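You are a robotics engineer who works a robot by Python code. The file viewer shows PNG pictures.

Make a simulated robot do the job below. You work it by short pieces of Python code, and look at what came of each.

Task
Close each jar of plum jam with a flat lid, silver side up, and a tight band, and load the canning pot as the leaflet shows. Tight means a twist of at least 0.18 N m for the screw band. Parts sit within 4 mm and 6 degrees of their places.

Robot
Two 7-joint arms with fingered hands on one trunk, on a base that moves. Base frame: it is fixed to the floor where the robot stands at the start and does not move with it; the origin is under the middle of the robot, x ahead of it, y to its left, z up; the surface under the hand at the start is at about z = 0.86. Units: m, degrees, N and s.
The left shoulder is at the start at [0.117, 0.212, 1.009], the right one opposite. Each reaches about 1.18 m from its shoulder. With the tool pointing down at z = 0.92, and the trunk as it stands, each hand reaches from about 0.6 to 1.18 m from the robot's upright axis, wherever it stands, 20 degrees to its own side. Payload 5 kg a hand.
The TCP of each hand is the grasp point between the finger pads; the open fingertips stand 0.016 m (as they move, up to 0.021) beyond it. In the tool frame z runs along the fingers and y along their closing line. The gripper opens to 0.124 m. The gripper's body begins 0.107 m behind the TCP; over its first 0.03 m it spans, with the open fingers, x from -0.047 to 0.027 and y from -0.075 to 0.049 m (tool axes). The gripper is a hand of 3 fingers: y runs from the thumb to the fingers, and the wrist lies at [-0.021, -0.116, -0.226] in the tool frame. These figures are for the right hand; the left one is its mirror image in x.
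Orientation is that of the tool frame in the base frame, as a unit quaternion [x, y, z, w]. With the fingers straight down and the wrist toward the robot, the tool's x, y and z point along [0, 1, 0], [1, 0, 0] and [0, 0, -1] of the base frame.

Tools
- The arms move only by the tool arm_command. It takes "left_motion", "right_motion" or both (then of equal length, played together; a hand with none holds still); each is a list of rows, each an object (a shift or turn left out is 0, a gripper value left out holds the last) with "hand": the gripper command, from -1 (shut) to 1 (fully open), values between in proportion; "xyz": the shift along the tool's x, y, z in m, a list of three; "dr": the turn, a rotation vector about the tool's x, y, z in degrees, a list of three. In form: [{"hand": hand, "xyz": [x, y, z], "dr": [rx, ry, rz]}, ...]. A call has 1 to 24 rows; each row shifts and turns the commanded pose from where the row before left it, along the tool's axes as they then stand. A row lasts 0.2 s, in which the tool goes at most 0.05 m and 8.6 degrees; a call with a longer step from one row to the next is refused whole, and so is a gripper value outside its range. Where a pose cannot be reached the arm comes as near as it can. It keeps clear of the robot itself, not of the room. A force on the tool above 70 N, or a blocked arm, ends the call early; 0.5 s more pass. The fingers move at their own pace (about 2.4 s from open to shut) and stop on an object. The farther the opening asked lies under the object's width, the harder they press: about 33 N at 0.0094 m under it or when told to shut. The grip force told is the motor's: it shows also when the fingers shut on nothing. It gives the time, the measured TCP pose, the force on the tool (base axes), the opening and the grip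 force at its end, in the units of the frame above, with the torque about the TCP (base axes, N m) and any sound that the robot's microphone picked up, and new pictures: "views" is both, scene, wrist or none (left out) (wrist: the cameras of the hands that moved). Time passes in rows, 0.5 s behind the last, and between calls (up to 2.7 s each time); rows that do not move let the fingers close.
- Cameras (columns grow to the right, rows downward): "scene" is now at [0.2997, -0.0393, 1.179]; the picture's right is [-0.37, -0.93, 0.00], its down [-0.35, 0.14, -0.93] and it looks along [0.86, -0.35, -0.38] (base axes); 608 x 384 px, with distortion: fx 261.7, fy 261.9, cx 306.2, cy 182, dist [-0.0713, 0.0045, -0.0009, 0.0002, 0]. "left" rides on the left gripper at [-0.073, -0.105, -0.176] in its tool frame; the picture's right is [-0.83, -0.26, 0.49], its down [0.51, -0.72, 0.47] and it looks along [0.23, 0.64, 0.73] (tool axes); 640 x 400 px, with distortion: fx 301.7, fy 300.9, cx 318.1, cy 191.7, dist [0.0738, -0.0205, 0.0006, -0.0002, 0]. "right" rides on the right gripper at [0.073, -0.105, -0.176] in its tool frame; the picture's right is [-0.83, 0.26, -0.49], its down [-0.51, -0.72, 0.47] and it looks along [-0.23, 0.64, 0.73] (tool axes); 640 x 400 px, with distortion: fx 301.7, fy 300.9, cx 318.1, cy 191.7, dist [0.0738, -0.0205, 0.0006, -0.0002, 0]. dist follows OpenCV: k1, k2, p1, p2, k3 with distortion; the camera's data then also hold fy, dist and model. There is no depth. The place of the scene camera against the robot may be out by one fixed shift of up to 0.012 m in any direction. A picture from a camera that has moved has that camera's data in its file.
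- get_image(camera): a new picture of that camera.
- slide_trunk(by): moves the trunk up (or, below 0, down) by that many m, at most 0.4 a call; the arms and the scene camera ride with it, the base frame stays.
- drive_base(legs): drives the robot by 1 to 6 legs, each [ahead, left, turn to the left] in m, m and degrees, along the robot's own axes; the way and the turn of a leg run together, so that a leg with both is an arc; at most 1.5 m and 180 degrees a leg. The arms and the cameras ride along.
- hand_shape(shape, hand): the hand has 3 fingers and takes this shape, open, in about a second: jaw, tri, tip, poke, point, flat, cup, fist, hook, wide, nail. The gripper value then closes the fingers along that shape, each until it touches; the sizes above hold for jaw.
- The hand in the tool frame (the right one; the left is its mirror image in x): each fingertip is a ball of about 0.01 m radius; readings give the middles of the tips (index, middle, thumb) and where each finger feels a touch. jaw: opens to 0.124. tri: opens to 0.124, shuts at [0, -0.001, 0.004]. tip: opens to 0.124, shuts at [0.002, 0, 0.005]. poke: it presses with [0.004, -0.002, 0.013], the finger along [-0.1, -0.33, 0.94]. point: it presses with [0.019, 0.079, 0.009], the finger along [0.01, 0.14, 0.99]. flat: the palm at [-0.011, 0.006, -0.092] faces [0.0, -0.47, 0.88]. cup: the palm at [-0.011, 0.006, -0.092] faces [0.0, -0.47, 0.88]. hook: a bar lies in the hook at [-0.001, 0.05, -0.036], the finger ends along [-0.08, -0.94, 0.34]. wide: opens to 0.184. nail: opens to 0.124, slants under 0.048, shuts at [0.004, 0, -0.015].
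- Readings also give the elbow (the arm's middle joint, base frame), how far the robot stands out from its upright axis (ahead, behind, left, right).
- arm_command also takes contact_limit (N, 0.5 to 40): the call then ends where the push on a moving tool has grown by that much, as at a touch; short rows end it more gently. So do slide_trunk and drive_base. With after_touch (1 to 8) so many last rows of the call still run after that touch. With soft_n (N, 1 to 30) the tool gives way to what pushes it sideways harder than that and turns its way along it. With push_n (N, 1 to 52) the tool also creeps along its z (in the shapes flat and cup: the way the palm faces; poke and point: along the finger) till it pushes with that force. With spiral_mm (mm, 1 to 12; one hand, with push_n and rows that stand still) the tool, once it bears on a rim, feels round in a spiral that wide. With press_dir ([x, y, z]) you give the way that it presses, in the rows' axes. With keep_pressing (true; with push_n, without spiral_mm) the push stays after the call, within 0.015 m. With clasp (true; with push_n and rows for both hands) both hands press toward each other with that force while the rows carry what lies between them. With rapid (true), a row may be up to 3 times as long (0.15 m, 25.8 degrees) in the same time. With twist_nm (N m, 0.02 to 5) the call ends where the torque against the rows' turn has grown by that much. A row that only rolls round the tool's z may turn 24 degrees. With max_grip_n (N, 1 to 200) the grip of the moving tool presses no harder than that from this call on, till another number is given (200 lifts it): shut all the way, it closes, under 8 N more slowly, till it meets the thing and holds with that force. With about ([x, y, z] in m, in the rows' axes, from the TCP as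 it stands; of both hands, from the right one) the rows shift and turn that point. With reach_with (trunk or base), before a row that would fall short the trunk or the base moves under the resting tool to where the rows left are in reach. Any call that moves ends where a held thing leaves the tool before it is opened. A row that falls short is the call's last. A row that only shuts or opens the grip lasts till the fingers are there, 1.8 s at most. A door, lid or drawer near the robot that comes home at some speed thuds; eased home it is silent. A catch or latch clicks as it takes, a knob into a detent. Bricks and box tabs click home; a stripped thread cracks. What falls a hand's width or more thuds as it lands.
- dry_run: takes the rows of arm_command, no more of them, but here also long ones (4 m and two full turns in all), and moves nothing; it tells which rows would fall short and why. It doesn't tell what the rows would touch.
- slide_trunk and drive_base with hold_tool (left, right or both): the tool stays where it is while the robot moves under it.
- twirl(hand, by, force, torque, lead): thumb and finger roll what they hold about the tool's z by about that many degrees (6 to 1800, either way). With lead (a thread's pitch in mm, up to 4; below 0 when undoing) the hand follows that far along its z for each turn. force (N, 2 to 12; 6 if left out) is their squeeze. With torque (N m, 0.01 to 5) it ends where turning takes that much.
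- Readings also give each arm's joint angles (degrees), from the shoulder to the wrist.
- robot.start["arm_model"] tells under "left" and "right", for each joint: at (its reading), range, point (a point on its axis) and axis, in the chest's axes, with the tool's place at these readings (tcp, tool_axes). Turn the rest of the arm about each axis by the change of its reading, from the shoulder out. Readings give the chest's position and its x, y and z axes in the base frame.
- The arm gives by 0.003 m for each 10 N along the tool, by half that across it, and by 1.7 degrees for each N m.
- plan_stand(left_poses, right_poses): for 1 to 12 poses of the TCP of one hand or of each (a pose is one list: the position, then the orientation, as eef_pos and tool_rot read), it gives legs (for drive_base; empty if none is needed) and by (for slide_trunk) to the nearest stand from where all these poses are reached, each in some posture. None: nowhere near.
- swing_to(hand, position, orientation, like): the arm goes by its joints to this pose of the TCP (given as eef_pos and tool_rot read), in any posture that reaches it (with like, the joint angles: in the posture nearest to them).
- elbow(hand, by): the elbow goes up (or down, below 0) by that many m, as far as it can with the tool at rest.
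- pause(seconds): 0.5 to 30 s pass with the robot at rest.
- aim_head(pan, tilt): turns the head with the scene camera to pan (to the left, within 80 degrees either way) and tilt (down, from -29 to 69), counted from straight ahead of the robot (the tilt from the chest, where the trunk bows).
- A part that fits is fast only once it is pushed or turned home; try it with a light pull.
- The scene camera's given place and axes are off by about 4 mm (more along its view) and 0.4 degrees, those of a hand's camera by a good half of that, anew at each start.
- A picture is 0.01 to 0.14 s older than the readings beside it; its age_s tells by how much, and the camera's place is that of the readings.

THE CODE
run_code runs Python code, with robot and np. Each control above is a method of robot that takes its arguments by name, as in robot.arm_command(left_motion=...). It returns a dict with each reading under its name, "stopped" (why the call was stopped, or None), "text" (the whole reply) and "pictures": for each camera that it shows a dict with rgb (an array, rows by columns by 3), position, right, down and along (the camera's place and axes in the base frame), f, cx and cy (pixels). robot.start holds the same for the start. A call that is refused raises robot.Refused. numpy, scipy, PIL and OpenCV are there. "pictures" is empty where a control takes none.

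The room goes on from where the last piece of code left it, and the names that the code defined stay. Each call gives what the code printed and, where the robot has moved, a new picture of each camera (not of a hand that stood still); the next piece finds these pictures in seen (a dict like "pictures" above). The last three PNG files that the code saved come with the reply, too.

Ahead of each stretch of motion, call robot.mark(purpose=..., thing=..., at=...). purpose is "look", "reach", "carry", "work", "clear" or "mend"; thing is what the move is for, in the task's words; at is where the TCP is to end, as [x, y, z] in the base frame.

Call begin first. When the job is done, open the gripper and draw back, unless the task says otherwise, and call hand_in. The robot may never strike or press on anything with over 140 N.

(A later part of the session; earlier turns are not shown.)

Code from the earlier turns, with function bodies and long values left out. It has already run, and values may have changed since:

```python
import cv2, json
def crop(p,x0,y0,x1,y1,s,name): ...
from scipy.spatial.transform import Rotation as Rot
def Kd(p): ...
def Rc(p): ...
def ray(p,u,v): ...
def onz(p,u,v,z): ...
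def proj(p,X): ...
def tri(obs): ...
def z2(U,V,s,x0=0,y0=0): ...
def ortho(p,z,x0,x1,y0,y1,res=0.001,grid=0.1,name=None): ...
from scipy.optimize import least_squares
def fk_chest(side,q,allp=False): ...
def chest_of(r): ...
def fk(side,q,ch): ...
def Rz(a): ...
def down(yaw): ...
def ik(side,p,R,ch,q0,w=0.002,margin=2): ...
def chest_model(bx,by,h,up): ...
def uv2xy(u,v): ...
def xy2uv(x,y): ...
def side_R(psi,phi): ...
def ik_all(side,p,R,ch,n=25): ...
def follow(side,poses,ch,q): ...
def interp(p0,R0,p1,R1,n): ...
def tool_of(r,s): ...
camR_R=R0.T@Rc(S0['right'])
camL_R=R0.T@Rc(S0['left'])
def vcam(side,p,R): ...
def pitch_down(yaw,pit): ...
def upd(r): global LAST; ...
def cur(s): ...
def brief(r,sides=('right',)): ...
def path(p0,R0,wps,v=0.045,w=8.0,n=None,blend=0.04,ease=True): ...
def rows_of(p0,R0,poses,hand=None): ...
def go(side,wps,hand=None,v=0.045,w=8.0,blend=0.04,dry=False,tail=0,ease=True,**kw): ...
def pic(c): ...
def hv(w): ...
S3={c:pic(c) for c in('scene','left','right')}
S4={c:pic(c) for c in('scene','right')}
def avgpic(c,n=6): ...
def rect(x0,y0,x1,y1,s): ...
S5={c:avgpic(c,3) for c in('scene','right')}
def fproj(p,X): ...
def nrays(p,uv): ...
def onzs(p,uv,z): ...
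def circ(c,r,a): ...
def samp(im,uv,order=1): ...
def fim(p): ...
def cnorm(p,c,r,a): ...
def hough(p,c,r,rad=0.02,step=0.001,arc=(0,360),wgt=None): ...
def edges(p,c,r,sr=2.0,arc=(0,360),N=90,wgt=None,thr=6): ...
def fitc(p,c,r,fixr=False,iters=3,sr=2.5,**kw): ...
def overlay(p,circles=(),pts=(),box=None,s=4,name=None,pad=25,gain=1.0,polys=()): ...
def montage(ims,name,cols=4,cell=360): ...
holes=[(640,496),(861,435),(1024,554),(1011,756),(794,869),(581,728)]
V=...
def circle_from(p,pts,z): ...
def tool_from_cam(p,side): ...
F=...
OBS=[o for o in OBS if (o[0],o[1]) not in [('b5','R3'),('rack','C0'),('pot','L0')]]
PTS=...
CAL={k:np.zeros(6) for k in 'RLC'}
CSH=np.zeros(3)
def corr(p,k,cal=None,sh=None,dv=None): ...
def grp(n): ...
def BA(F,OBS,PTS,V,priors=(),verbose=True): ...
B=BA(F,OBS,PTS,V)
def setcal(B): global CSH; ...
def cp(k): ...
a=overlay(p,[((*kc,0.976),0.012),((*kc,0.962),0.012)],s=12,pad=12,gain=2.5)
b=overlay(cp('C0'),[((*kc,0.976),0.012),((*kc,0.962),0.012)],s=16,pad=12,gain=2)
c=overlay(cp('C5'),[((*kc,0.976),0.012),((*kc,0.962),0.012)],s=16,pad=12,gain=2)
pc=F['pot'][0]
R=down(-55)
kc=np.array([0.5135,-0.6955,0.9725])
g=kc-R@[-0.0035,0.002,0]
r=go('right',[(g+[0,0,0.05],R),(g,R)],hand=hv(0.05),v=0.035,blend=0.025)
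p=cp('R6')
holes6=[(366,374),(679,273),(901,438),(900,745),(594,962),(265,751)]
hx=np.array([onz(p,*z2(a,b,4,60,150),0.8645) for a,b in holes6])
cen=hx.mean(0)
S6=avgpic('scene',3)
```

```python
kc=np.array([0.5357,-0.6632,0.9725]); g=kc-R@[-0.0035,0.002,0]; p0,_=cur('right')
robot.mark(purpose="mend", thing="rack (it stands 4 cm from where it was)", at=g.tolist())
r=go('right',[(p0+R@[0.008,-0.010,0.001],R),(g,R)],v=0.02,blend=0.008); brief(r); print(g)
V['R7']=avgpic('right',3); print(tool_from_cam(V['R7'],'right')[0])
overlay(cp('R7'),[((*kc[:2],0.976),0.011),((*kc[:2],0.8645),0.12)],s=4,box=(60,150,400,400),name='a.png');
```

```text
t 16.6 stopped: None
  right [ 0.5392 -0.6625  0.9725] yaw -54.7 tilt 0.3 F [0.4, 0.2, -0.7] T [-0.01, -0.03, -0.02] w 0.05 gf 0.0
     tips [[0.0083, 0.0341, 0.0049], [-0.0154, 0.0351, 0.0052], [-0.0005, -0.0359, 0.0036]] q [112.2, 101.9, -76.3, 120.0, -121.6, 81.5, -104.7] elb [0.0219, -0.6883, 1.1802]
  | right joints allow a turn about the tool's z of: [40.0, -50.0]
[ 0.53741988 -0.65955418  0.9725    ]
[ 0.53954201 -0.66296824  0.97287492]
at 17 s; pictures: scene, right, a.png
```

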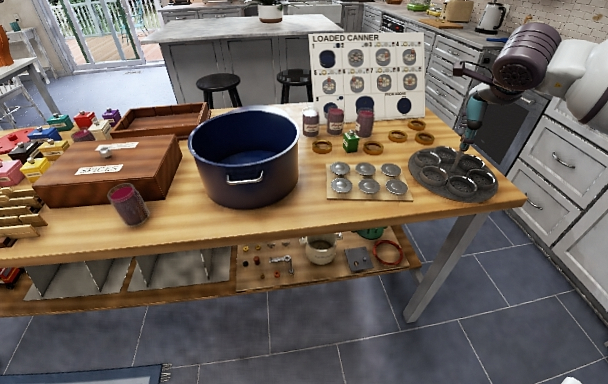

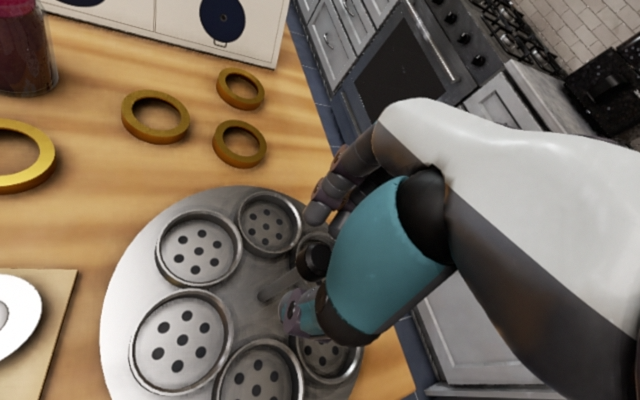

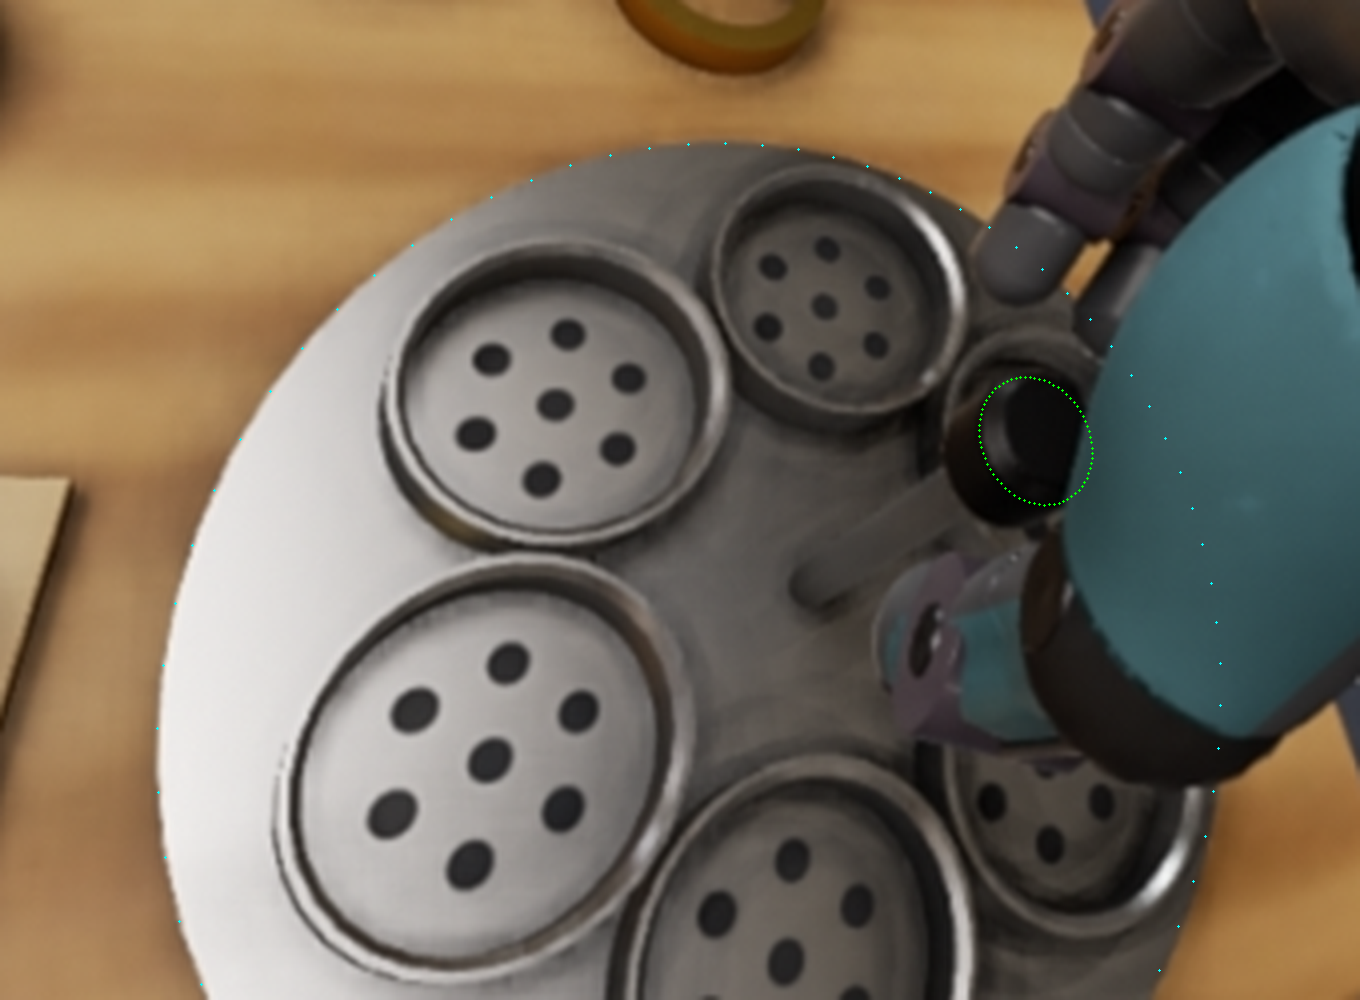

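```python
for q in (S3['scene'],S4['scene'],S5['scene'],S6,seen['scene']): print(q['position'],q['along'],q['right'])
print(S3['left']['position'],S3['left']['along'],pic('left')['position'],pic('left')['along'])
robot.mark(purpose="reach", thing="rack", at=g.tolist())
r=upd(robot.arm_command(right_motion=[{'xyz':[0,-0.003,0],'hand':hv(0.04)},{'hand':-1},{}],max_grip_n=20)); brief(r)
V['R8']=avgpic('right',3); print(tool_from_cam(V['R8'],'right')[0])
```

```text
[ 0.2427 -0.0446  1.3044] [ 0.6757 -0.3597 -0.6435] [-4.700e-01 -8.827e-01 -2.000e-04]
[ 0.2429 -0.0448  1.3063] [ 0.6754 -0.3595 -0.6439] [-4.700e-01 -8.827e-01 -1.000e-04]
[ 0.2435 -0.0447  1.3051] [ 0.6753 -0.3595 -0.644 ] [-4.699e-01 -8.827e-01  1.000e-04]
[ 0.2434 -0.0447  1.3041] [ 0.6754 -0.3596 -0.6439] [-0.47   -0.8827  0.    ]
[ 0.2424 -0.0448  1.3081] [ 0.6754 -0.3596 -0.6439] [-4.701e-01 -8.826e-01 -1.000e-04]
[0.6696 0.0839 1.4843] [ 0.6422  0.2321 -0.7304] [0.6716 0.0839 1.4838] [ 0.6417  0.2317 -0.7312]
t 18.8 stopped: None
  right [ 0.5357 -0.6605  0.9706] yaw -54.7 tilt 0.3 F [0.2, 0.8, -0.3] T [0.02, 0.03, -0.01] w 0.0144 gf 13.9
     tips [[0.008, 0.0183, 0.0048], [-0.0155, 0.0148, 0.0046], [-0.0001, -0.0173, 0.0027]] q [112.1, 102.2, -76.2, 120.7, -121.6, 81.6, -104.4] elb [0.0226, -0.6875, 1.1814]
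  | left_mean force: [-0.24, -0.12, -0.08]
  | right_mean force: [-0.67, 0.5, -0.09]
  | right_touch: [[0.0039, 0.0127, 0.0053], [-0.0096, 0.0105, 0.0054], [0.0012, -0.0106, 0.0033]]
  | right joints allow a turn about the tool's z of: [40.0, -50.0]
[ 0.53538021 -0.65951599  0.97186429]
at 19 s; pictures: scene, right
```

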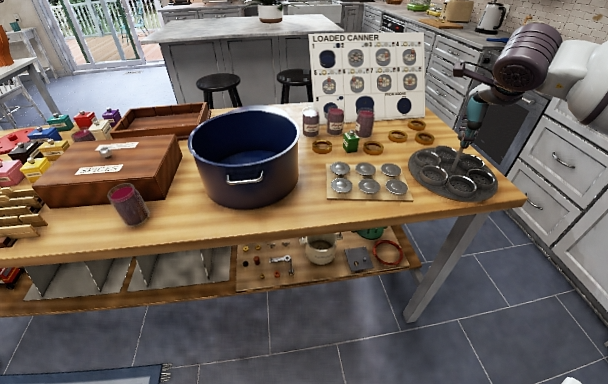

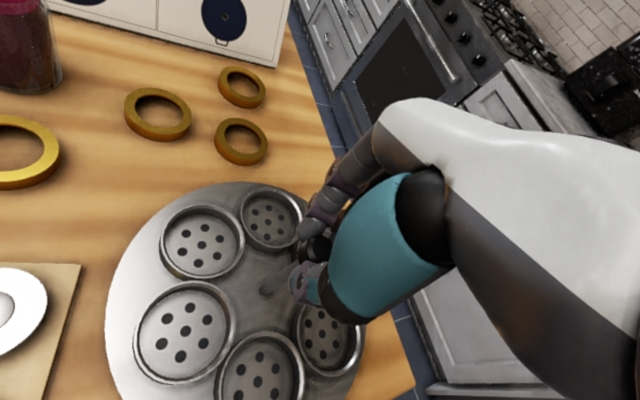

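```python
def circ3(T):
    T=np.array(T)[:,:2]; A=np.c_[2*T,np.ones(3)]; s=np.linalg.solve(A,(T**2).sum(1)); return s[:2],np.sqrt(s[2]+s[:2]@s[:2])
print(circ3(r['right_fingertips']),circ3(r['right_touch']))
p8,R8=tool_from_cam(V['R8'],'right'); print('felt',p8+R8@np.r_[circ3(r['right_fingertips'])[0],0.108])
def rack_model(rp=0.0717,rh=0.0165):
    P=[]
    for i in range(6):
        a=np.radians(60*i); c=rp*np.array([np.cos(a),np.sin(a),0]); P.append(c)
        for j in range(6): b=np.radians(60*j); P.append(c+rh*np.array([np.cos(b),np.sin(b),0]))
    return np.array(P)
def blobs(p,uv,rad=4):
    g=fim(p).mean(2); out=[]
    for u,v in uv:
        ok=True
        for it in range(4):
            x,y=int(round(u)),int(round(v)); R_=rad+2
            if not(R_<x<g.shape[1]-R_-1 and R_<y<g.shape[0]-R_-1): ok=False;break
            w=g[y-R_:y+R_+1,x-R_:x+R_+1]; Y,X=np.mgrid[y-R_:y+R_+1,x-R_:x+R_+1]; dd=np.hypot(X-u,Y-v)
            ring=(dd>rad+0.5)&(dd<rad+2.2); A=np.c_[X[ring]-u,Y[ring]-v,np.ones(ring.sum())]; co=np.linalg.lstsq(A,w[ring],rcond=None)[0]; bg=co[0]*(X-u)+co[1]*(Y-v)+co[2]
            con=(1-w/np.maximum(bg,1)); wt=np.clip(con-0.1,0,None)*(dd<rad+1)
            if wt.sum()<1: ok=False;break
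            u,v=(wt*X).sum()/wt.sum(),(wt*Y).sum()/wt.sum()
        if ok and (np.std(w[ring]-bg[ring])>0.10*co[2] or con[dd<1.2].mean()<0.2): ok=False
        out.append((u,v) if ok else (np.nan,np.nan))
    return np.array(out)
def fit_rack(p,c,yaw,tilt=(0,0),full=False,rad=5):
    x=np.array([*c,*np.radians(tilt),np.radians(yaw),RH]); 
    def pts(x): return x[:3]+rack_model(RP,x[6])@(Rot.from_rotvec([x[3],x[4],0]).as_matrix()@Rz(np.degrees(x[5]))).T
    free=[0,1,2,3,4,5,6] if full else [0,1,5,6]
    for it in range(2):
        uv=blobs(p,fproj(p,pts(x)),rad); ok=~np.isnan(uv[:,0])
        def f(y): z=x.copy(); z[free]=y; return (fproj(p,pts(z))-uv)[ok].ravel()
        s=least_squares(f,x[free],loss='cauchy',f_scale=0.3,x_scale=1e-3); x[free]=s.x
    return x,uv,ok.sum(),np.median(np.abs(f(s.x)))
RP,RH=0.0717,0.017
for k,c in [('R5',(0.5137,-0.696,0.8645)),('R6',(0.5357,-0.663,0.8645)),('R7',(0.5357,-0.663,0.8645)),('R8',(0.5357,-0.663,0.8645))]:
    for full in (False,True):
        x,uv,n,m=fit_rack(cp(k),c,25.4,full=full,rad=4 if k=='R5' else 5); print(k,x[:3].round(4),np.degrees(x[3:6]).round(2),x[6].round(4),n,round(m,2))
```

```text
(array([-0.00154581,  0.00175045]), np.float64(0.01910523692758832)) (array([-0.00120159,  0.00148473]), np.float64(0.012321054805383404))
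felt [ 0.53531747 -0.66112701  0.86385108]
R5 [ 0.5137 -0.6962  0.8645] [ 0.    0.   25.44] 0.0172 40 0.1
R5 [ 0.5138 -0.6964  0.8637] [ 0.17  0.12 25.43] 0.0172 40 0.05
R6 [ 0.5356 -0.663   0.8645] [ 0.    0.   25.43] 0.0173 20 0.13
R6 [ 0.5355 -0.6627  0.8653] [-0.08  0.13 25.39] 0.0172 20 0.05
R7 [ 0.5357 -0.6639  0.8645] [ 0.    0.   25.41] 0.0173 19 0.21
R7 [ 0.5355 -0.6634  0.8662] [-0.07  0.2  25.5 ] 0.0172 19 0.05
R8 [ 0.5353 -0.6644  0.8645] [ 0.    0.   25.05] 0.0173 23 0.12
R8 [ 0.5353 -0.6642  0.8653] [ 0.07  0.16 25.02] 0.0173 22 0.06
at 19 s; pictures: none, as the robot has not moved
```

```python
def addobs(n,k,rad=0.004,**kw):
    c0,r0,wgt=F[n][:3]; p=cp(k); wgt=kw.pop('wgt',wgt); c=hough(p,c0,r0,rad=rad,step=0.0005,wgt=wgt,arc=kw.get('arc',(0,360))); c,r_,e,m=fitc(p,c,r0,wgt=wgt,sr=2,**kw)
    print(n,k,c.round(4),round(r_,4),len(e),round(m,2)); OBS[:]=[o for o in OBS if (o[0],o[1])!=(n,k)]+[[n,k,e]]
for k in ('R6','R7','R8'):
    for n_ in ('b3','b4','b5'): addobs(n_,k)
RK=[]
for k,rid,c,yw in [('R5','A',(0.5137,-0.696,0.8645),25.4),('R6','B',(0.5357,-0.663,0.8645),25.4),('R7','B',(0.5357,-0.6637,0.8645),25.4),('R8','C',(0.5353,-0.6644,0.8645),25.0)]:
    x,uv,n,m=fit_rack(cp(k),c,yw,full=True,rad=4 if k=='R5' else 5); RK.append((rid,k,uv,[x[0],x[1],x[5]]))
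TACT=[('rkC',(p8+R8@np.array([-0.0014,0.0016,0.004]))[:2],0.0008)]
def BA(F,OBS,PTS,V,priors=(),verbose=True):
    names=[n for n in F if any(o[0]==n for o in OBS)]; gs=sorted({grp(n) for n in names}); vs=sorted({o[1] for o in OBS}|{k for P in PTS.values() for k,_ in P}|{o[1] for o in RK})
    idx={};x0=[];sc=[]
    def add(k,v,s): idx[k]=slice(len(x0),len(x0)+len(v)); x0.extend(v); sc.extend([s]*len(v))
    for k in 'RLC': add('cal'+k,CAL[k],1e-3)
    add('sh',CSH,1e-3)
    for k in vs: add('v'+k,np.zeros(6),1e-3)
    for n in names: add(n,F[n][0][:2],1e-3)
    for g in gs:
        n=[n for n in names if grp(n)==g][0]; add('g'+g,[F[n][0][2],F[n][1]],1e-3)
    for n,P in PTS.items(): add('p'+n,tri([(corr(V[k],k[0]),*uv) for k,uv in P])[0],1e-3)
    add('rkpar',[0.8645,RP,0.0172],1e-3)
    for rid,k,uv,x in RK:
        if 'rk'+rid not in idx: add('rk'+rid,x,1e-3)
    pre=[]
    for n,k,e in OBS:
        e=e[::max(1,len(e)//25)]; z=F[n][0][2]; X=onzs(V[k],e,z); rad=X-np.r_[circle_from(V[k],e,z)[0]]; rad/=np.linalg.norm(rad,axis=1)[:,None]
        tg=np.c_[-rad[:,1],rad[:,0],0*rad[:,0]]; u0=fproj(V[k],X); du=fproj(V[k],X+1e-3*rad)-u0; dt=fproj(V[k],X+1e-3*tg)-u0; dt/=np.linalg.norm(dt,axis=1)[:,None]
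        ppm=np.abs(du[:,0]*dt[:,1]-du[:,1]*dt[:,0])*1000; pre.append((n,k,nrays(V[k],e),ppm))
    def res(x,det=False):
        cal={k:x[idx['cal'+k]] for k in 'RLC'}; cams={k:corr(V[k],k[0],cal,x[idx['sh']],x[idx['v'+k]]) for k in vs}; RR={k:np.stack([c['right'],c['down'],c['along']],1) for k,c in cams.items()}; out=[];D=[]
        for n,k,nr,ppm in pre:
            z,r=x[idx['g'+grp(n)]]; w=nr@RR[k].T; o=cams[k]['position']; X=o[:2]+w[:,:2]*((z-o[2])/w[:,2])[:,None]
            d=(np.linalg.norm(X-x[idx[n]],axis=1)-r)*ppm
            if det: D.append((n,k,round(float(np.sqrt((d**2).mean())),2)))
            d=d-0.6*d.mean(); out.append(d/(0.4 if k[0]=='C' else 0.2)*np.sqrt(5/len(d)))
        for n,P in PTS.items():
            for k,uv in P:
                d=fproj(cams[k],x[idx['p'+n]])-uv; out.append(d/0.6); D.append((n,k,d.round(1).tolist()))
        z,rp,rh=x[idx['rkpar']]; M=rack_model(rp,rh)
        for rid,k,uv,_ in RK:
            cx,cy,yw=x[idx['rk'+rid]]; ok=~np.isnan(uv[:,0]); d=(fproj(cams[k],np.array([cx,cy,z])+M@Rz(np.degrees(yw)).T)-uv)[ok]; out.append(d.ravel()/0.15); D.append((rid,k,round(float(np.sqrt((d**2).mean())),2)))
        out.append((x[idx['rkA']][:2]-x[idx['rack']])/0.0005)
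        for key,val,sg in TACT: out.append((x[idx[key]][:2]-val)/sg)
        for k in 'RLC':
            s=1.0 if k=='C' else 0.6; out.append(cal[k][:3]/np.radians(0.35*s)); out.append(cal[k][3:]/(np.array([0.003,0.003,0.006])*s))
        out.append(x[idx['sh']]/0.007)
        for k in vs: out.append(x[idx['v'+k]]/np.array([4e-4]*3+[4e-4]*3))
        for key,j,val,sg in priors: out.append([(x[idx[key]][j]-val)/sg])
        return D if det else np.concatenate(out)
    s=least_squares(res,np.array(x0,float),x_scale=np.array(sc),loss='soft_l1',f_scale=1.5,max_nfev=15)
    cov=np.linalg.inv(s.jac.T@s.jac); sd=np.sqrt(np.diag(cov)); out={k:s.x[v] for k,v in idx.items()}
    if verbose:
        for k,v in idx.items():
            if k[0]!='v' or verbose>1: print(k,(s.x[v]*1000).round(1),'+-',(sd[v]*1000).round(1))
        print([d for d in res(s.x,True) if np.abs(d[2]).max()>0.45], s.cost)
    return out
B=BA(F,OBS,PTS,V,verbose=2); print(TACT)
```

```text
b3 R6 [ 0.7484 -0.6588  0.8731] 0.0212 85 0.32
b4 R6 [ 0.7759 -0.7751  0.8731] 0.0213 84 0.23
b5 R6 [ 0.6968 -0.729   0.8731] 0.0213 85 0.24
b3 R7 [ 0.7493 -0.6592  0.8731] 0.0214 83 0.31
b4 R7 [ 0.777  -0.7757  0.8731] 0.0214 84 0.23
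b5 R7 [ 0.6979 -0.7295  0.8731] 0.0214 88 0.31
b3 R8 [ 0.747  -0.659   0.8731] 0.0213 86 0.37
b4 R8 [ 0.7743 -0.7749  0.8731] 0.0212 82 0.23
b5 R8 [ 0.6954 -0.7289  0.8731] 0.0212 88 0.29
calR [1.9 3.3 3.4 3.8 1.4 4.6] +- [0.9 1.  1.1 0.8 0.8 0.9]
calL [-5.2 -2.6 -2.7  1.  -1.5  1.5] +- [1.7 1.7 1.6 1.3 1.3 1.5]
calC [-8.8 -1.1 -1.6  0.1  0.9 -3.4] +- [2.2 2.2 1.7 2.2 2.6 1.4]
sh [-8.7 -2.6 -4.4] +- [1.8 1.9 2.8]
vC0 [ 0.  -0.   0.1  0.   0.1 -0. ] +- [0.4 0.4 0.4 0.4 0.4 0.4]
vC1 [-0.  0. -0. -0. -0. -0.] +- [0.4 0.4 0.4 0.4 0.4 0.4]
vC2 [ 0.  0.  0.  0.  0. -0.] +- [0.4 0.4 0.4 0.4 0.4 0.4]
vC3 [-0.1 -0.   0.   0.  -0.   0.1] +- [0.4 0.4 0.4 0.4 0.4 0.4]
vC5 [ 0.   0.1 -0.  -0.  -0.1 -0.1] +- [0.4 0.4 0.4 0.4 0.4 0.4]
vL0 [-0.   0.2 -0.1 -0.1 -0.2 -0.1] +- [0.4 0.4 0.4 0.4 0.4 0.4]
vL2 [ 0.2  0.2  0.2 -0.1  0.1 -0.1] +- [0.4 0.4 0.4 0.4 0.4 0.4]
vL3 [-0.2 -0.4 -0.   0.3  0.   0.3] +- [0.4 0.5 0.4 0.4 0.3 0.4]
vR0 [-0.  -0.1  0.6  0.2  0.2  0.4] +- [0.4 0.4 0.5 0.3 0.3 0.4]
vR2 [ 0.2  0.2 -1.1 -0.   0.1 -0.3] +- [0.4 0.4 0.7 0.3 0.3 0.4]
vR3 [-0.2  0.1  0.1 -0.1 -0.3  0.1] +- [0.4 0.4 0.4 0.3 0.3 0.3]
vR4 [-0.  -0.1  0.   0.1  0.   0. ] +- [0.4 0.4 0.4 0.4 0.4 0.4]
vR5 [-0.1  0.  -0.1 -0.2 -0.1 -0.1] +- [0.4 0.4 0.4 0.3 0.3 0.3]
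vR6 [-0.   0.2  0.4 -0.2 -0.1  0.1] +- [0.4 0.4 0.4 0.3 0.2 0.3]
vR7 [ 0.1 -0.  -0.7 -0.6  0.1 -0.7] +- [0.4 0.4 0.5 0.3 0.2 0.3]
vR8 [-0.1 -0.3  0.2  0.8  0.1  0.2] +- [0.4 0.4 0.4 0.3 0.3 0.3]
pot [ 777.  -170.3] +- [1.  0.8]
potlid [1066.5 -273.8] +- [1.4 1.2]
rack [ 512.  -694.1] +- [0.7 0.8]
b1 [ 808.3 -406.2] +- [0.9 0.9]
b3 [ 747.1 -658.4] +- [0.9 0.9]
b4 [ 774.6 -774.5] +- [1.  1.2]
b5 [ 695.7 -728.4] +- [0.8 1. ]
b6 [1278.2  296.3] +- [1.9 1.6]
l1 [ 620.7 -350.8] +- [0.7 0.7]
l2 [ 680.9 -385.9] +- [0.8 0.8]
l3 [ 586.4 -409.2] +- [0.6 0.8]
l4 [ 646.7 -444.4] +- [0.7 0.9]
gb [873.4  21.6] +- [1.4 0.1]
gl [879.5  27. ] +- [1.7 0.1]
gpot [995.5 129.9] +- [1.5 0.3]
gpotlid [869.1 130.2] +- [1.6 0.4]
grack [867.5 118.8] +- [1.6 0.5]
pboxc [796.3  52.1 862.2] +- [1.3 1.  1.9]
pboxtb [972.6 -15.2 935.7] +- [1.6 1.1 1.8]
pboard [ 609.3 -302.7  862.4] +- [1.1 1.  2.5]
rkpar [869.4  70.6  17. ] +- [1.4 0.2 0. ]
rkA [ 511.9 -694.   443.5] +- [0.6 0.7 1.5]
rkB [ 534.1 -660.8  444.3] +- [0.6 0.6 1.6]
rkC [ 535.4 -661.6  436.8] +- [0.6 0.6 1.6]
[('boxc', 'R2', [0.4, 0.6]), ('boxtb', 'R2', [-0.1, -0.6]), ('boxtb', 'L0', [-0.1, -0.5]), ('boxtb', 'C1', [0.8, 0.2]), ('board', 'R0', [0.1, -0.5])] 159.7482554095708
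[('rkC', array([ 0.5351704 , -0.66160457]), 0.0008)]
at 19 s; pictures: none, as the robot has not moved
```

```python
setcal(B); RP=B['rkpar'][1]; RH=B['rkpar'][2]
ims=[]
for k in ('R2','R3','L2','R0'):
    im=ortho(cp(k),0.970,0.6,0.95,-0.345,0.005,0.0005,0)
    pc=np.array(F['pot'][0][:2])
    def px(q): return (int(round((0.005-q[1])/0.0005)),int(round((0.95-q[0])/0.0005)))
    for off in (-0.028,0,0.028):
        dd=Rz(-20)[:2,:2]; cv2.line(im,px(pc+dd@[-0.17,off]),px(pc+dd@[0.17,off]),(0,255,0),1)
    ims.append(im)
montage(ims,'a.png',2,700)
```

```text
at 19 s; pictures: a.png
```

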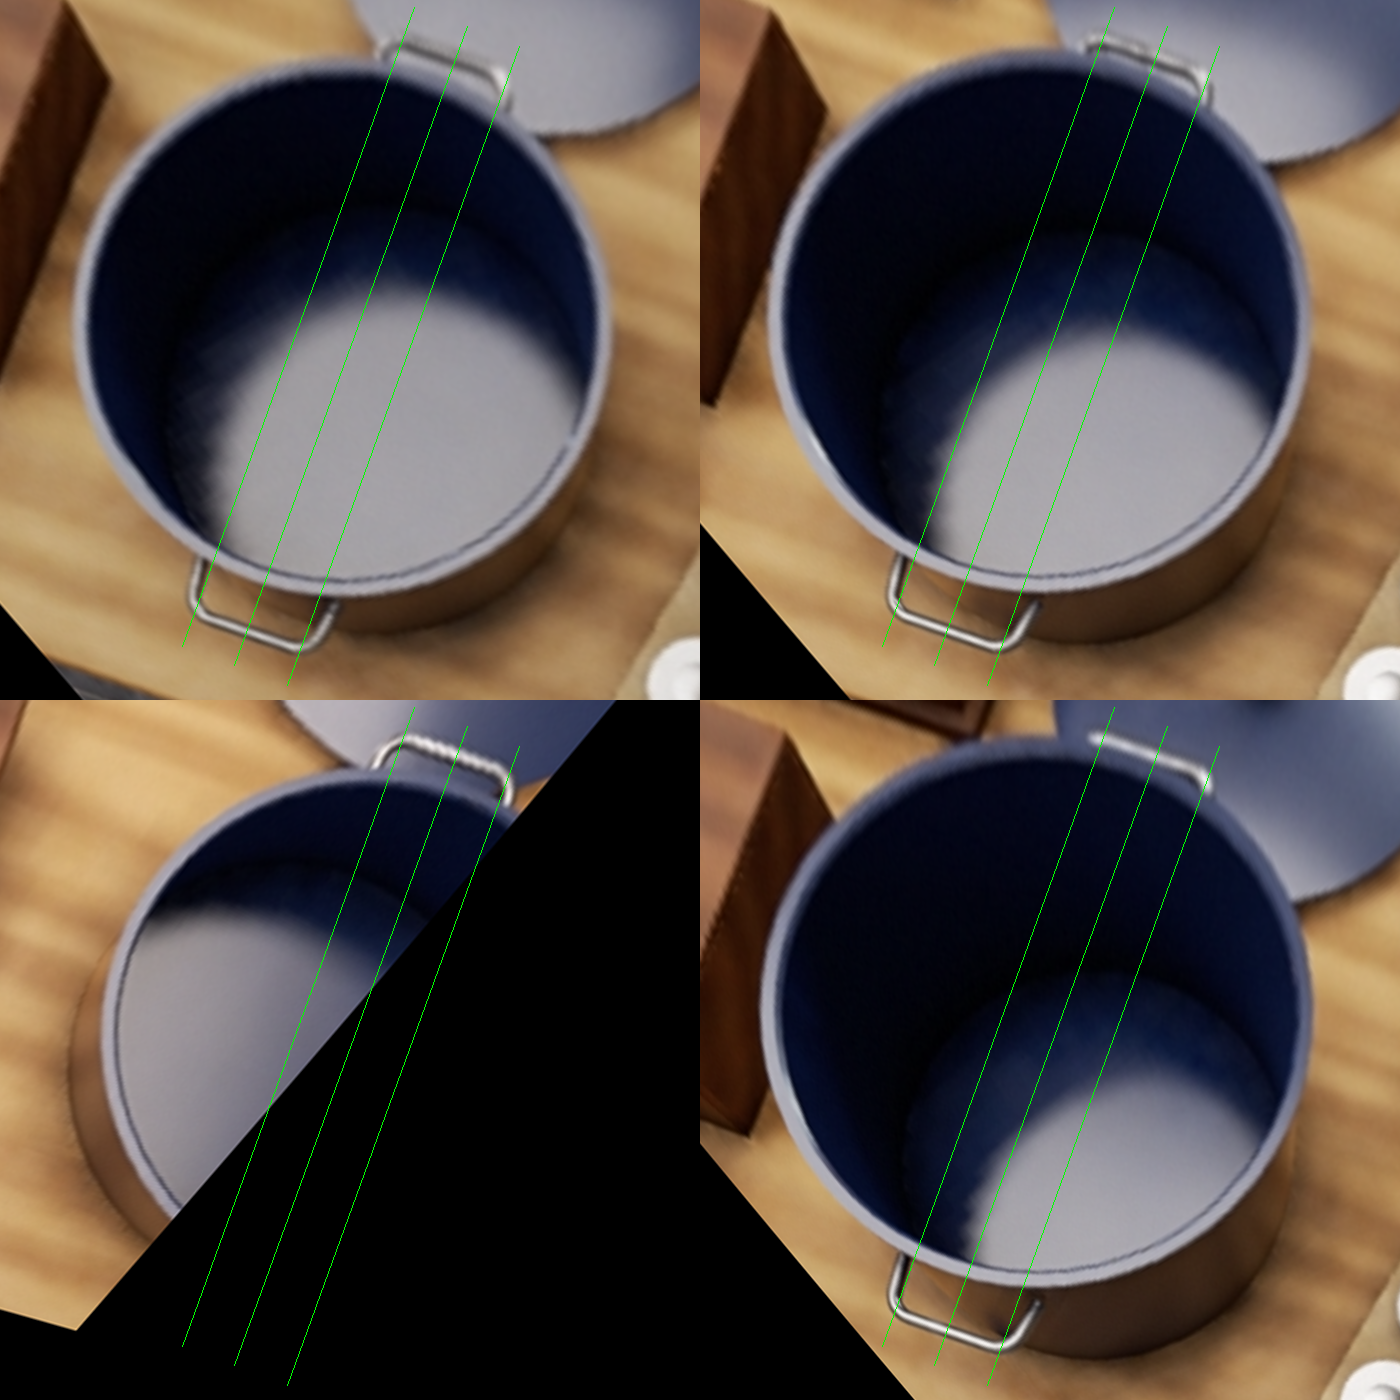

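```python
camR_t=np.array([0.0729,-0.1046,-0.176]); camL_t=np.array([-0.0729,-0.1046,-0.176])
def tool_from_cam(p,side):
    M,t=(camR_R,camR_t) if side=='right' else (camL_R,camL_t); R=Rc(p)@M.T; return np.array(p['position'])-R@t,R
def cur(s):
    return tool_from_cam(pic(s),s)
p0,R0=cur('right'); yaw0=np.degrees(np.arctan2(R0[1,1],R0[0,1])); print(p0,yaw0)
POT=np.array(F['pot'][0]); R1=Rz(45.7)@R0
off=R0.T@(np.array([0.5353,-0.6616,0.865])-p0); print(off)
tgt=np.array([POT[0],POT[1],0.865+0.155])-R1@off
robot.mark(purpose="carry", thing="rack", at=[POT[0],POT[1],0.976])
r=go('right',[(p0+[0,0,0.07],R0),(p0+[0.06,0.13,0.175],Rz(12)@R0),(tgt+[-0.02,-0.04,0.018],Rz(43)@R0),(tgt,R1)],v=0.04,blend=0.04,tail=2); brief(r); print(tgt,cur('right')[0])
V['R9']=avgpic('right',3); V['C9']=avgpic('scene',3)
p1,R1m=cur('right'); c=p1+R1m@off+[0,0,0.0044]
x,uv,n,m=fit_rack(cp('R9'),c,10.7,full=True,rad=5); print(x[:3].round(4),np.degrees(x[3:6]).round(2),n,m,'pred',c)
overlay(cp('R9'),[(POT,0.13),(x[:3],0.119)],uv[~np.isnan(uv[:,0])],s=3.5,box=(0,120,420,400),name='a.png');
```

```text
[ 0.53523044 -0.65913185  0.97186657] -54.66370260261938
[-0.00192763  0.00252117  0.10684796]
t 23.1 stopped: None
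  right [ 0.7785 -0.1715  1.1274] yaw -9.2 tilt 0.4 F [-0.9, -0.4, -3.9] T [0.0, 0.0, 0.03] w 0.0125 gf 19.9
     tips [[0.0091, 0.0172, 0.0051], [-0.0147, 0.0143, 0.005], [0.0002, -0.0175, 0.0035]] q [122.8, 44.2, -65.8, 106.5, -117.7, 98.7, -117.0] elb [0.4509, -0.5208, 1.1768]
  | left_mean force: [0.02, -0.39, -0.37]
  | right_mean force: [0.44, -0.03, -4.42]
  | right_touch: [[0.005, 0.0125, 0.0051], [-0.01, 0.0098, 0.005], [0.0009, -0.0093, 0.0038]]
  | right joints allow a turn about the tool's z of: [260.0, -50.0]
[ 0.77520781 -0.16861161  1.12686657] [ 0.77839392 -0.17078407  1.12799345]
[ 0.7795 -0.1719  1.0247] [0.53 0.5  9.78] 25 0.03807402959981232 pred [ 0.78028284 -0.17229152  1.02552568]
at 23 s; pictures: scene, right, a.png
```

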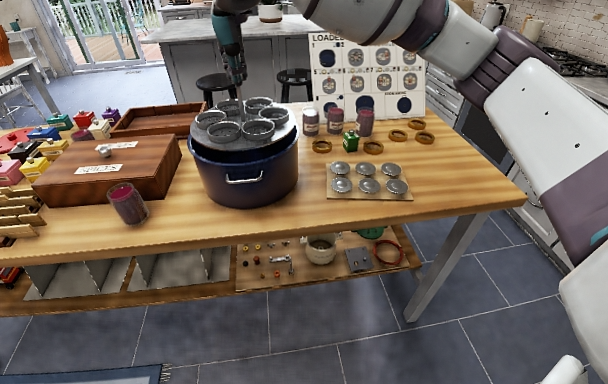

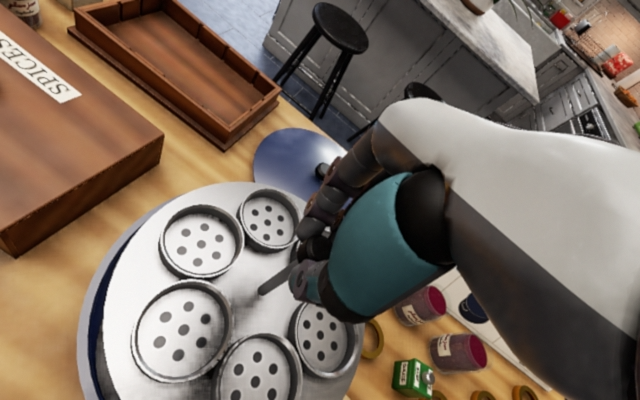

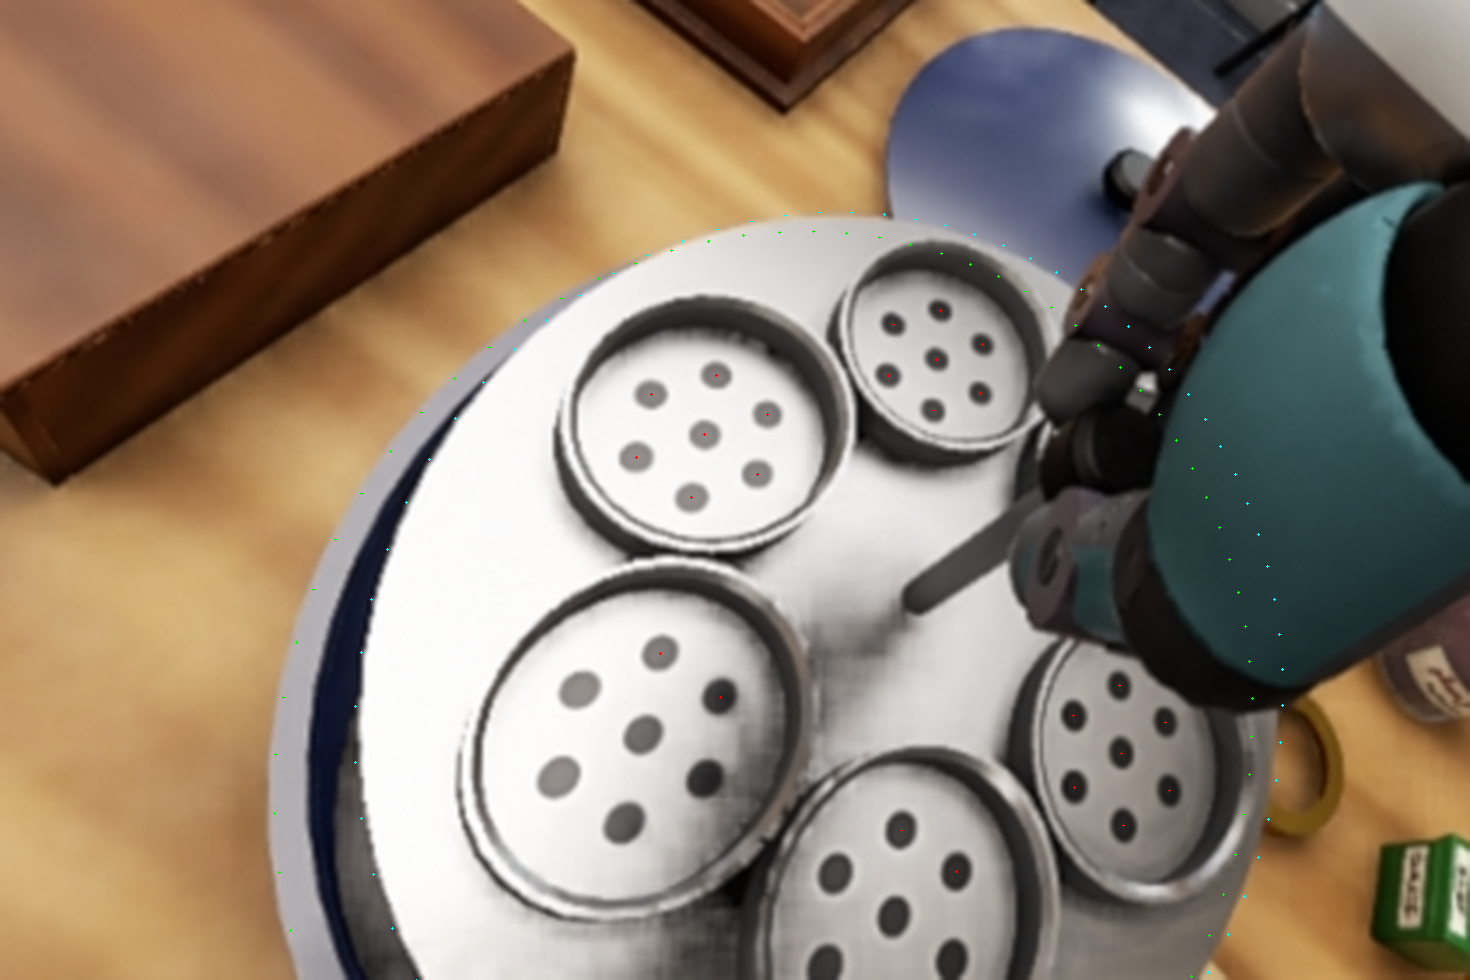

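```python
print(cur('right')[0]); r=upd(robot.pause(seconds=0.5)); print(r['clock'],r['right_eef_pos'],cur('right')[0],r['chest position'])
V['R9']=avgpic('right',3); p=cp('R9')
c,r_,e,m=fitc(p,POT,0.13,fixr=True,arc=(60,125),wgt=(0.5,0,-1),sr=4); print('outer',c,len(e),m); OBS.append(['pot','R9',e])
X=onzs(p,e,POT[2]); print(np.linalg.norm(X[:,:2]-POT[:2],axis=1).round(4)[::8])
e2=edges(p,POT,0.1225,sr=4,arc=(70,125),wgt=(1,1,1)); X=onzs(p,e2,POT[2]); print(np.linalg.norm(X[:,:2]-POT[:2],axis=1).round(4)[::8])
x,uv,n,m=fit_rack(p,(0.7795,-0.1719,1.0247),10.0,full=True,rad=5); print(x[:3].round(4),np.degrees(x[3:6]).round(2),n,m)
e3=edges(p,x[:3],0.118,sr=4,arc=(20,125),wgt=(0,0,-1)); X=onzs(p,e3,x[2]); print(np.linalg.norm(X[:,:2]-x[:2],axis=1).round(4)[::8])
```

```text
[ 0.77839392 -0.17078407  1.12799345]
23.6 [0.7786, -0.1713, 1.1272] [ 0.7785742  -0.17064398  1.12786352] [0.0688, -0.0005, 1.1682]
outer [ 0.77680627 -0.16937326  0.99546506] 90 0.07919954353627356
[0.1307 0.1307 0.1309 0.1308 0.131  0.1309 0.1308 0.1309 0.1309 0.1309
 0.1309 0.1309]
[0.1256 0.1247 0.1245 0.1247 0.1247 0.1245 0.1246 0.1247 0.1248 0.1247
 0.1246]
[ 0.7804 -0.1722  1.0247] [0.33 0.   9.02] 25 0.047815932059592114
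[0.118  0.1183 0.1183 0.1183 0.1186 0.1183 0.1181 0.1186 0.1185 0.1183
 0.1183 0.1183]
at 24 s; pictures: scene
```

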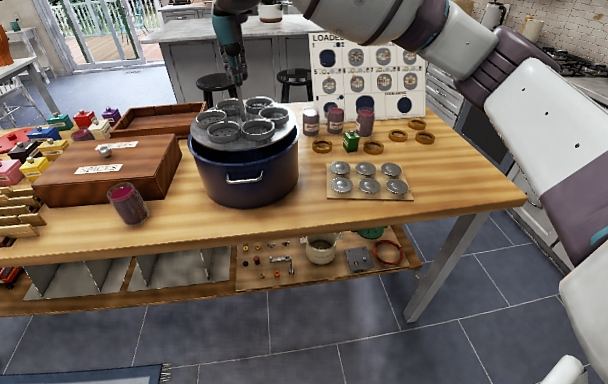

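```python
p0,R0=cur('right'); dxy=np.array([0.7770-0.7804,-0.1698+0.1722,0]); R1=Rz(2.0)@R0
a=p0+dxy+[0,0,-0.012]; b=a.copy(); b[2]=0.970
robot.mark(purpose="carry", thing="rack", at=b.tolist())
r=go('right',[(a,R1),(b,R1)],v=0.02,blend=0,ease=False,contact_limit=4); brief(r); print(b,cur('right')[0])
V['R10']=avgpic('right',3); p=cp('R10')
x,uv,n,m=fit_rack(p,(0.777,-0.170,0.8725),10.0,full=True,rad=5); print(x[:3].round(4),np.degrees(x[3:6]).round(2),n,m)
```

```text
STOPPED stopped in row 8 (right hand): the force on the tool changed by as much as was asked; the commanded pose now lies on the row's line, as far along as the tool got
t 30.5 stopped: stopped in row 8 (right hand): the force on the tool changed by as much as was asked; the commanded pose now lies on the row's line, as far along as the tool got
  right [ 0.7761 -0.1678  0.9769] yaw -7.1 tilt 0.5 F [0.1, -0.5, -4.3] T [0.02, 0.03, 0.03] w 0.0136 gf 19.9
     tips [[0.0089, 0.0165, 0.0046], [-0.0171, 0.0135, 0.0045], [-0.0006, -0.0179, 0.0034]] q [111.6, 47.5, -70.3, 111.9, -126.6, 89.0, -113.9] elb [0.4303, -0.5426, 1.1029]
  | right_touch: [[0.0044, 0.0124, 0.0035], [-0.0101, 0.0092, 0.004], [-0.0002, -0.0095, 0.0032]]
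  | right joints allow a turn about the tool's z of: [310.0, -50.0]
  | stopped in row 8 (right hand): the force on the tool changed by as much as was asked; the commanded pose now lies on the row's line, as far along as the tool got
[ 0.7751742  -0.16824398  0.97      ] [ 0.77543922 -0.16717462  0.97777283]
[ 0.7768 -0.1696  0.8749] [-0.04 -0.02 12.58] 23 0.058946527273633365
at 30 s; pictures: scene, right
```

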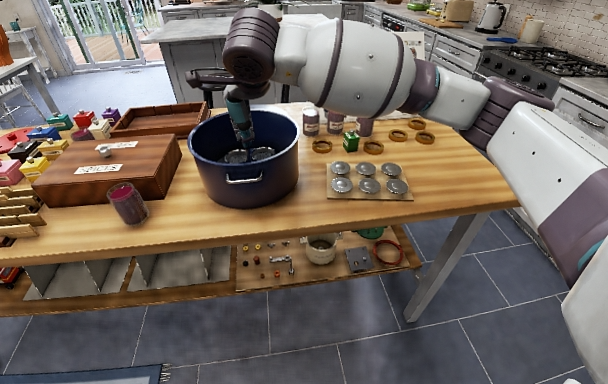

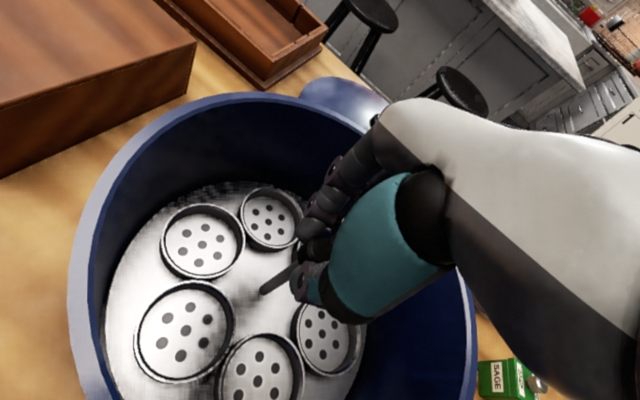

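```python
addobs('pot','R10',wgt=(0.5,0,-1),arc=(-20,125),rad=0.002)
def jam_fit(k,c,r=0.022,**kw):
    p=cp(k); w=(-0.3,1,0.3); c=hough(p,c,r,rad=0.012,wgt=w); return fitc(p,c,r,wgt=w,**kw)
ims=[]
for z in (0.92,0.93,0.94):
    print(z,[ (k,)+tuple(np.round(np.r_[a[0][:2],a[1],a[3]],4)) for k in ('L0','L3','L2','C3','C2') for a in [jam_fit(k,onz(cp(k),*{'L0':(443,313),'L3':(465,331),'L2':(477,344),'C3':(150,225),'C2':(410,300)}[k],z))]])
J=np.array([0.762,0.122])
for k in ('L0','L3','C0','C1'):
    ims.append(overlay(cp(k),[((*J,0.862),0.028),((*J,0.945),0.026)],s=8,pad=10,gain=1.3))
montage(ims,'a.png',2,700)
```

```text
pot R10 [ 0.7775 -0.1689  0.9955] 0.1288 68 0.11
0.92 [('L0', np.float64(0.7659), np.float64(0.1213), np.float64(0.0244), np.float64(0.3349)), ('L3', np.float64(0.7617), np.float64(0.1229), np.float64(0.0216), np.float64(0.3656)), ('L2', np.float64(0.7602), np.float64(0.1232), np.float64(0.0202), np.float64(0.8325)), ('C3', np.float64(0.7877), np.float64(0.1255), np.float64(0.0235), np.float64(0.528)), ('C2', np.float64(0.7837), np.float64(0.1216), np.float64(0.0239), np.float64(0.4992))]
0.93 [('L0', np.float64(0.7636), np.float64(0.1203), np.float64(0.0239), np.float64(0.3692)), ('L3', np.float64(0.762), np.float64(0.1182), np.float64(0.0248), np.float64(0.21)), ('L2', np.float64(0.759), np.float64(0.1227), np.float64(0.02), np.float64(0.8158)), ('C3', np.float64(0.7766), np.float64(0.1224), np.float64(0.0231), np.float64(0.4961)), ('C2', np.float64(0.7732), np.float64(0.1205), np.float64(0.0235), np.float64(0.4535))]
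0.94 [('L0', np.float64(0.7614), np.float64(0.1193), np.float64(0.0233), np.float64(0.3217)), ('L3', np.float64(0.7604), np.float64(0.1176), np.float64(0.0243), np.float64(0.174)), ('L2', np.float64(0.7577), np.float64(0.1219), np.float64(0.0198), np.float64(0.7849)), ('C3', np.float64(0.7654), np.float64(0.1193), np.float64(0.0227), np.float64(0.5055)), ('C2', np.float64(0.7628), np.float64(0.1192), np.float64(0.023), np.float64(0.4547))]
at 30 s; pictures: a.png
```

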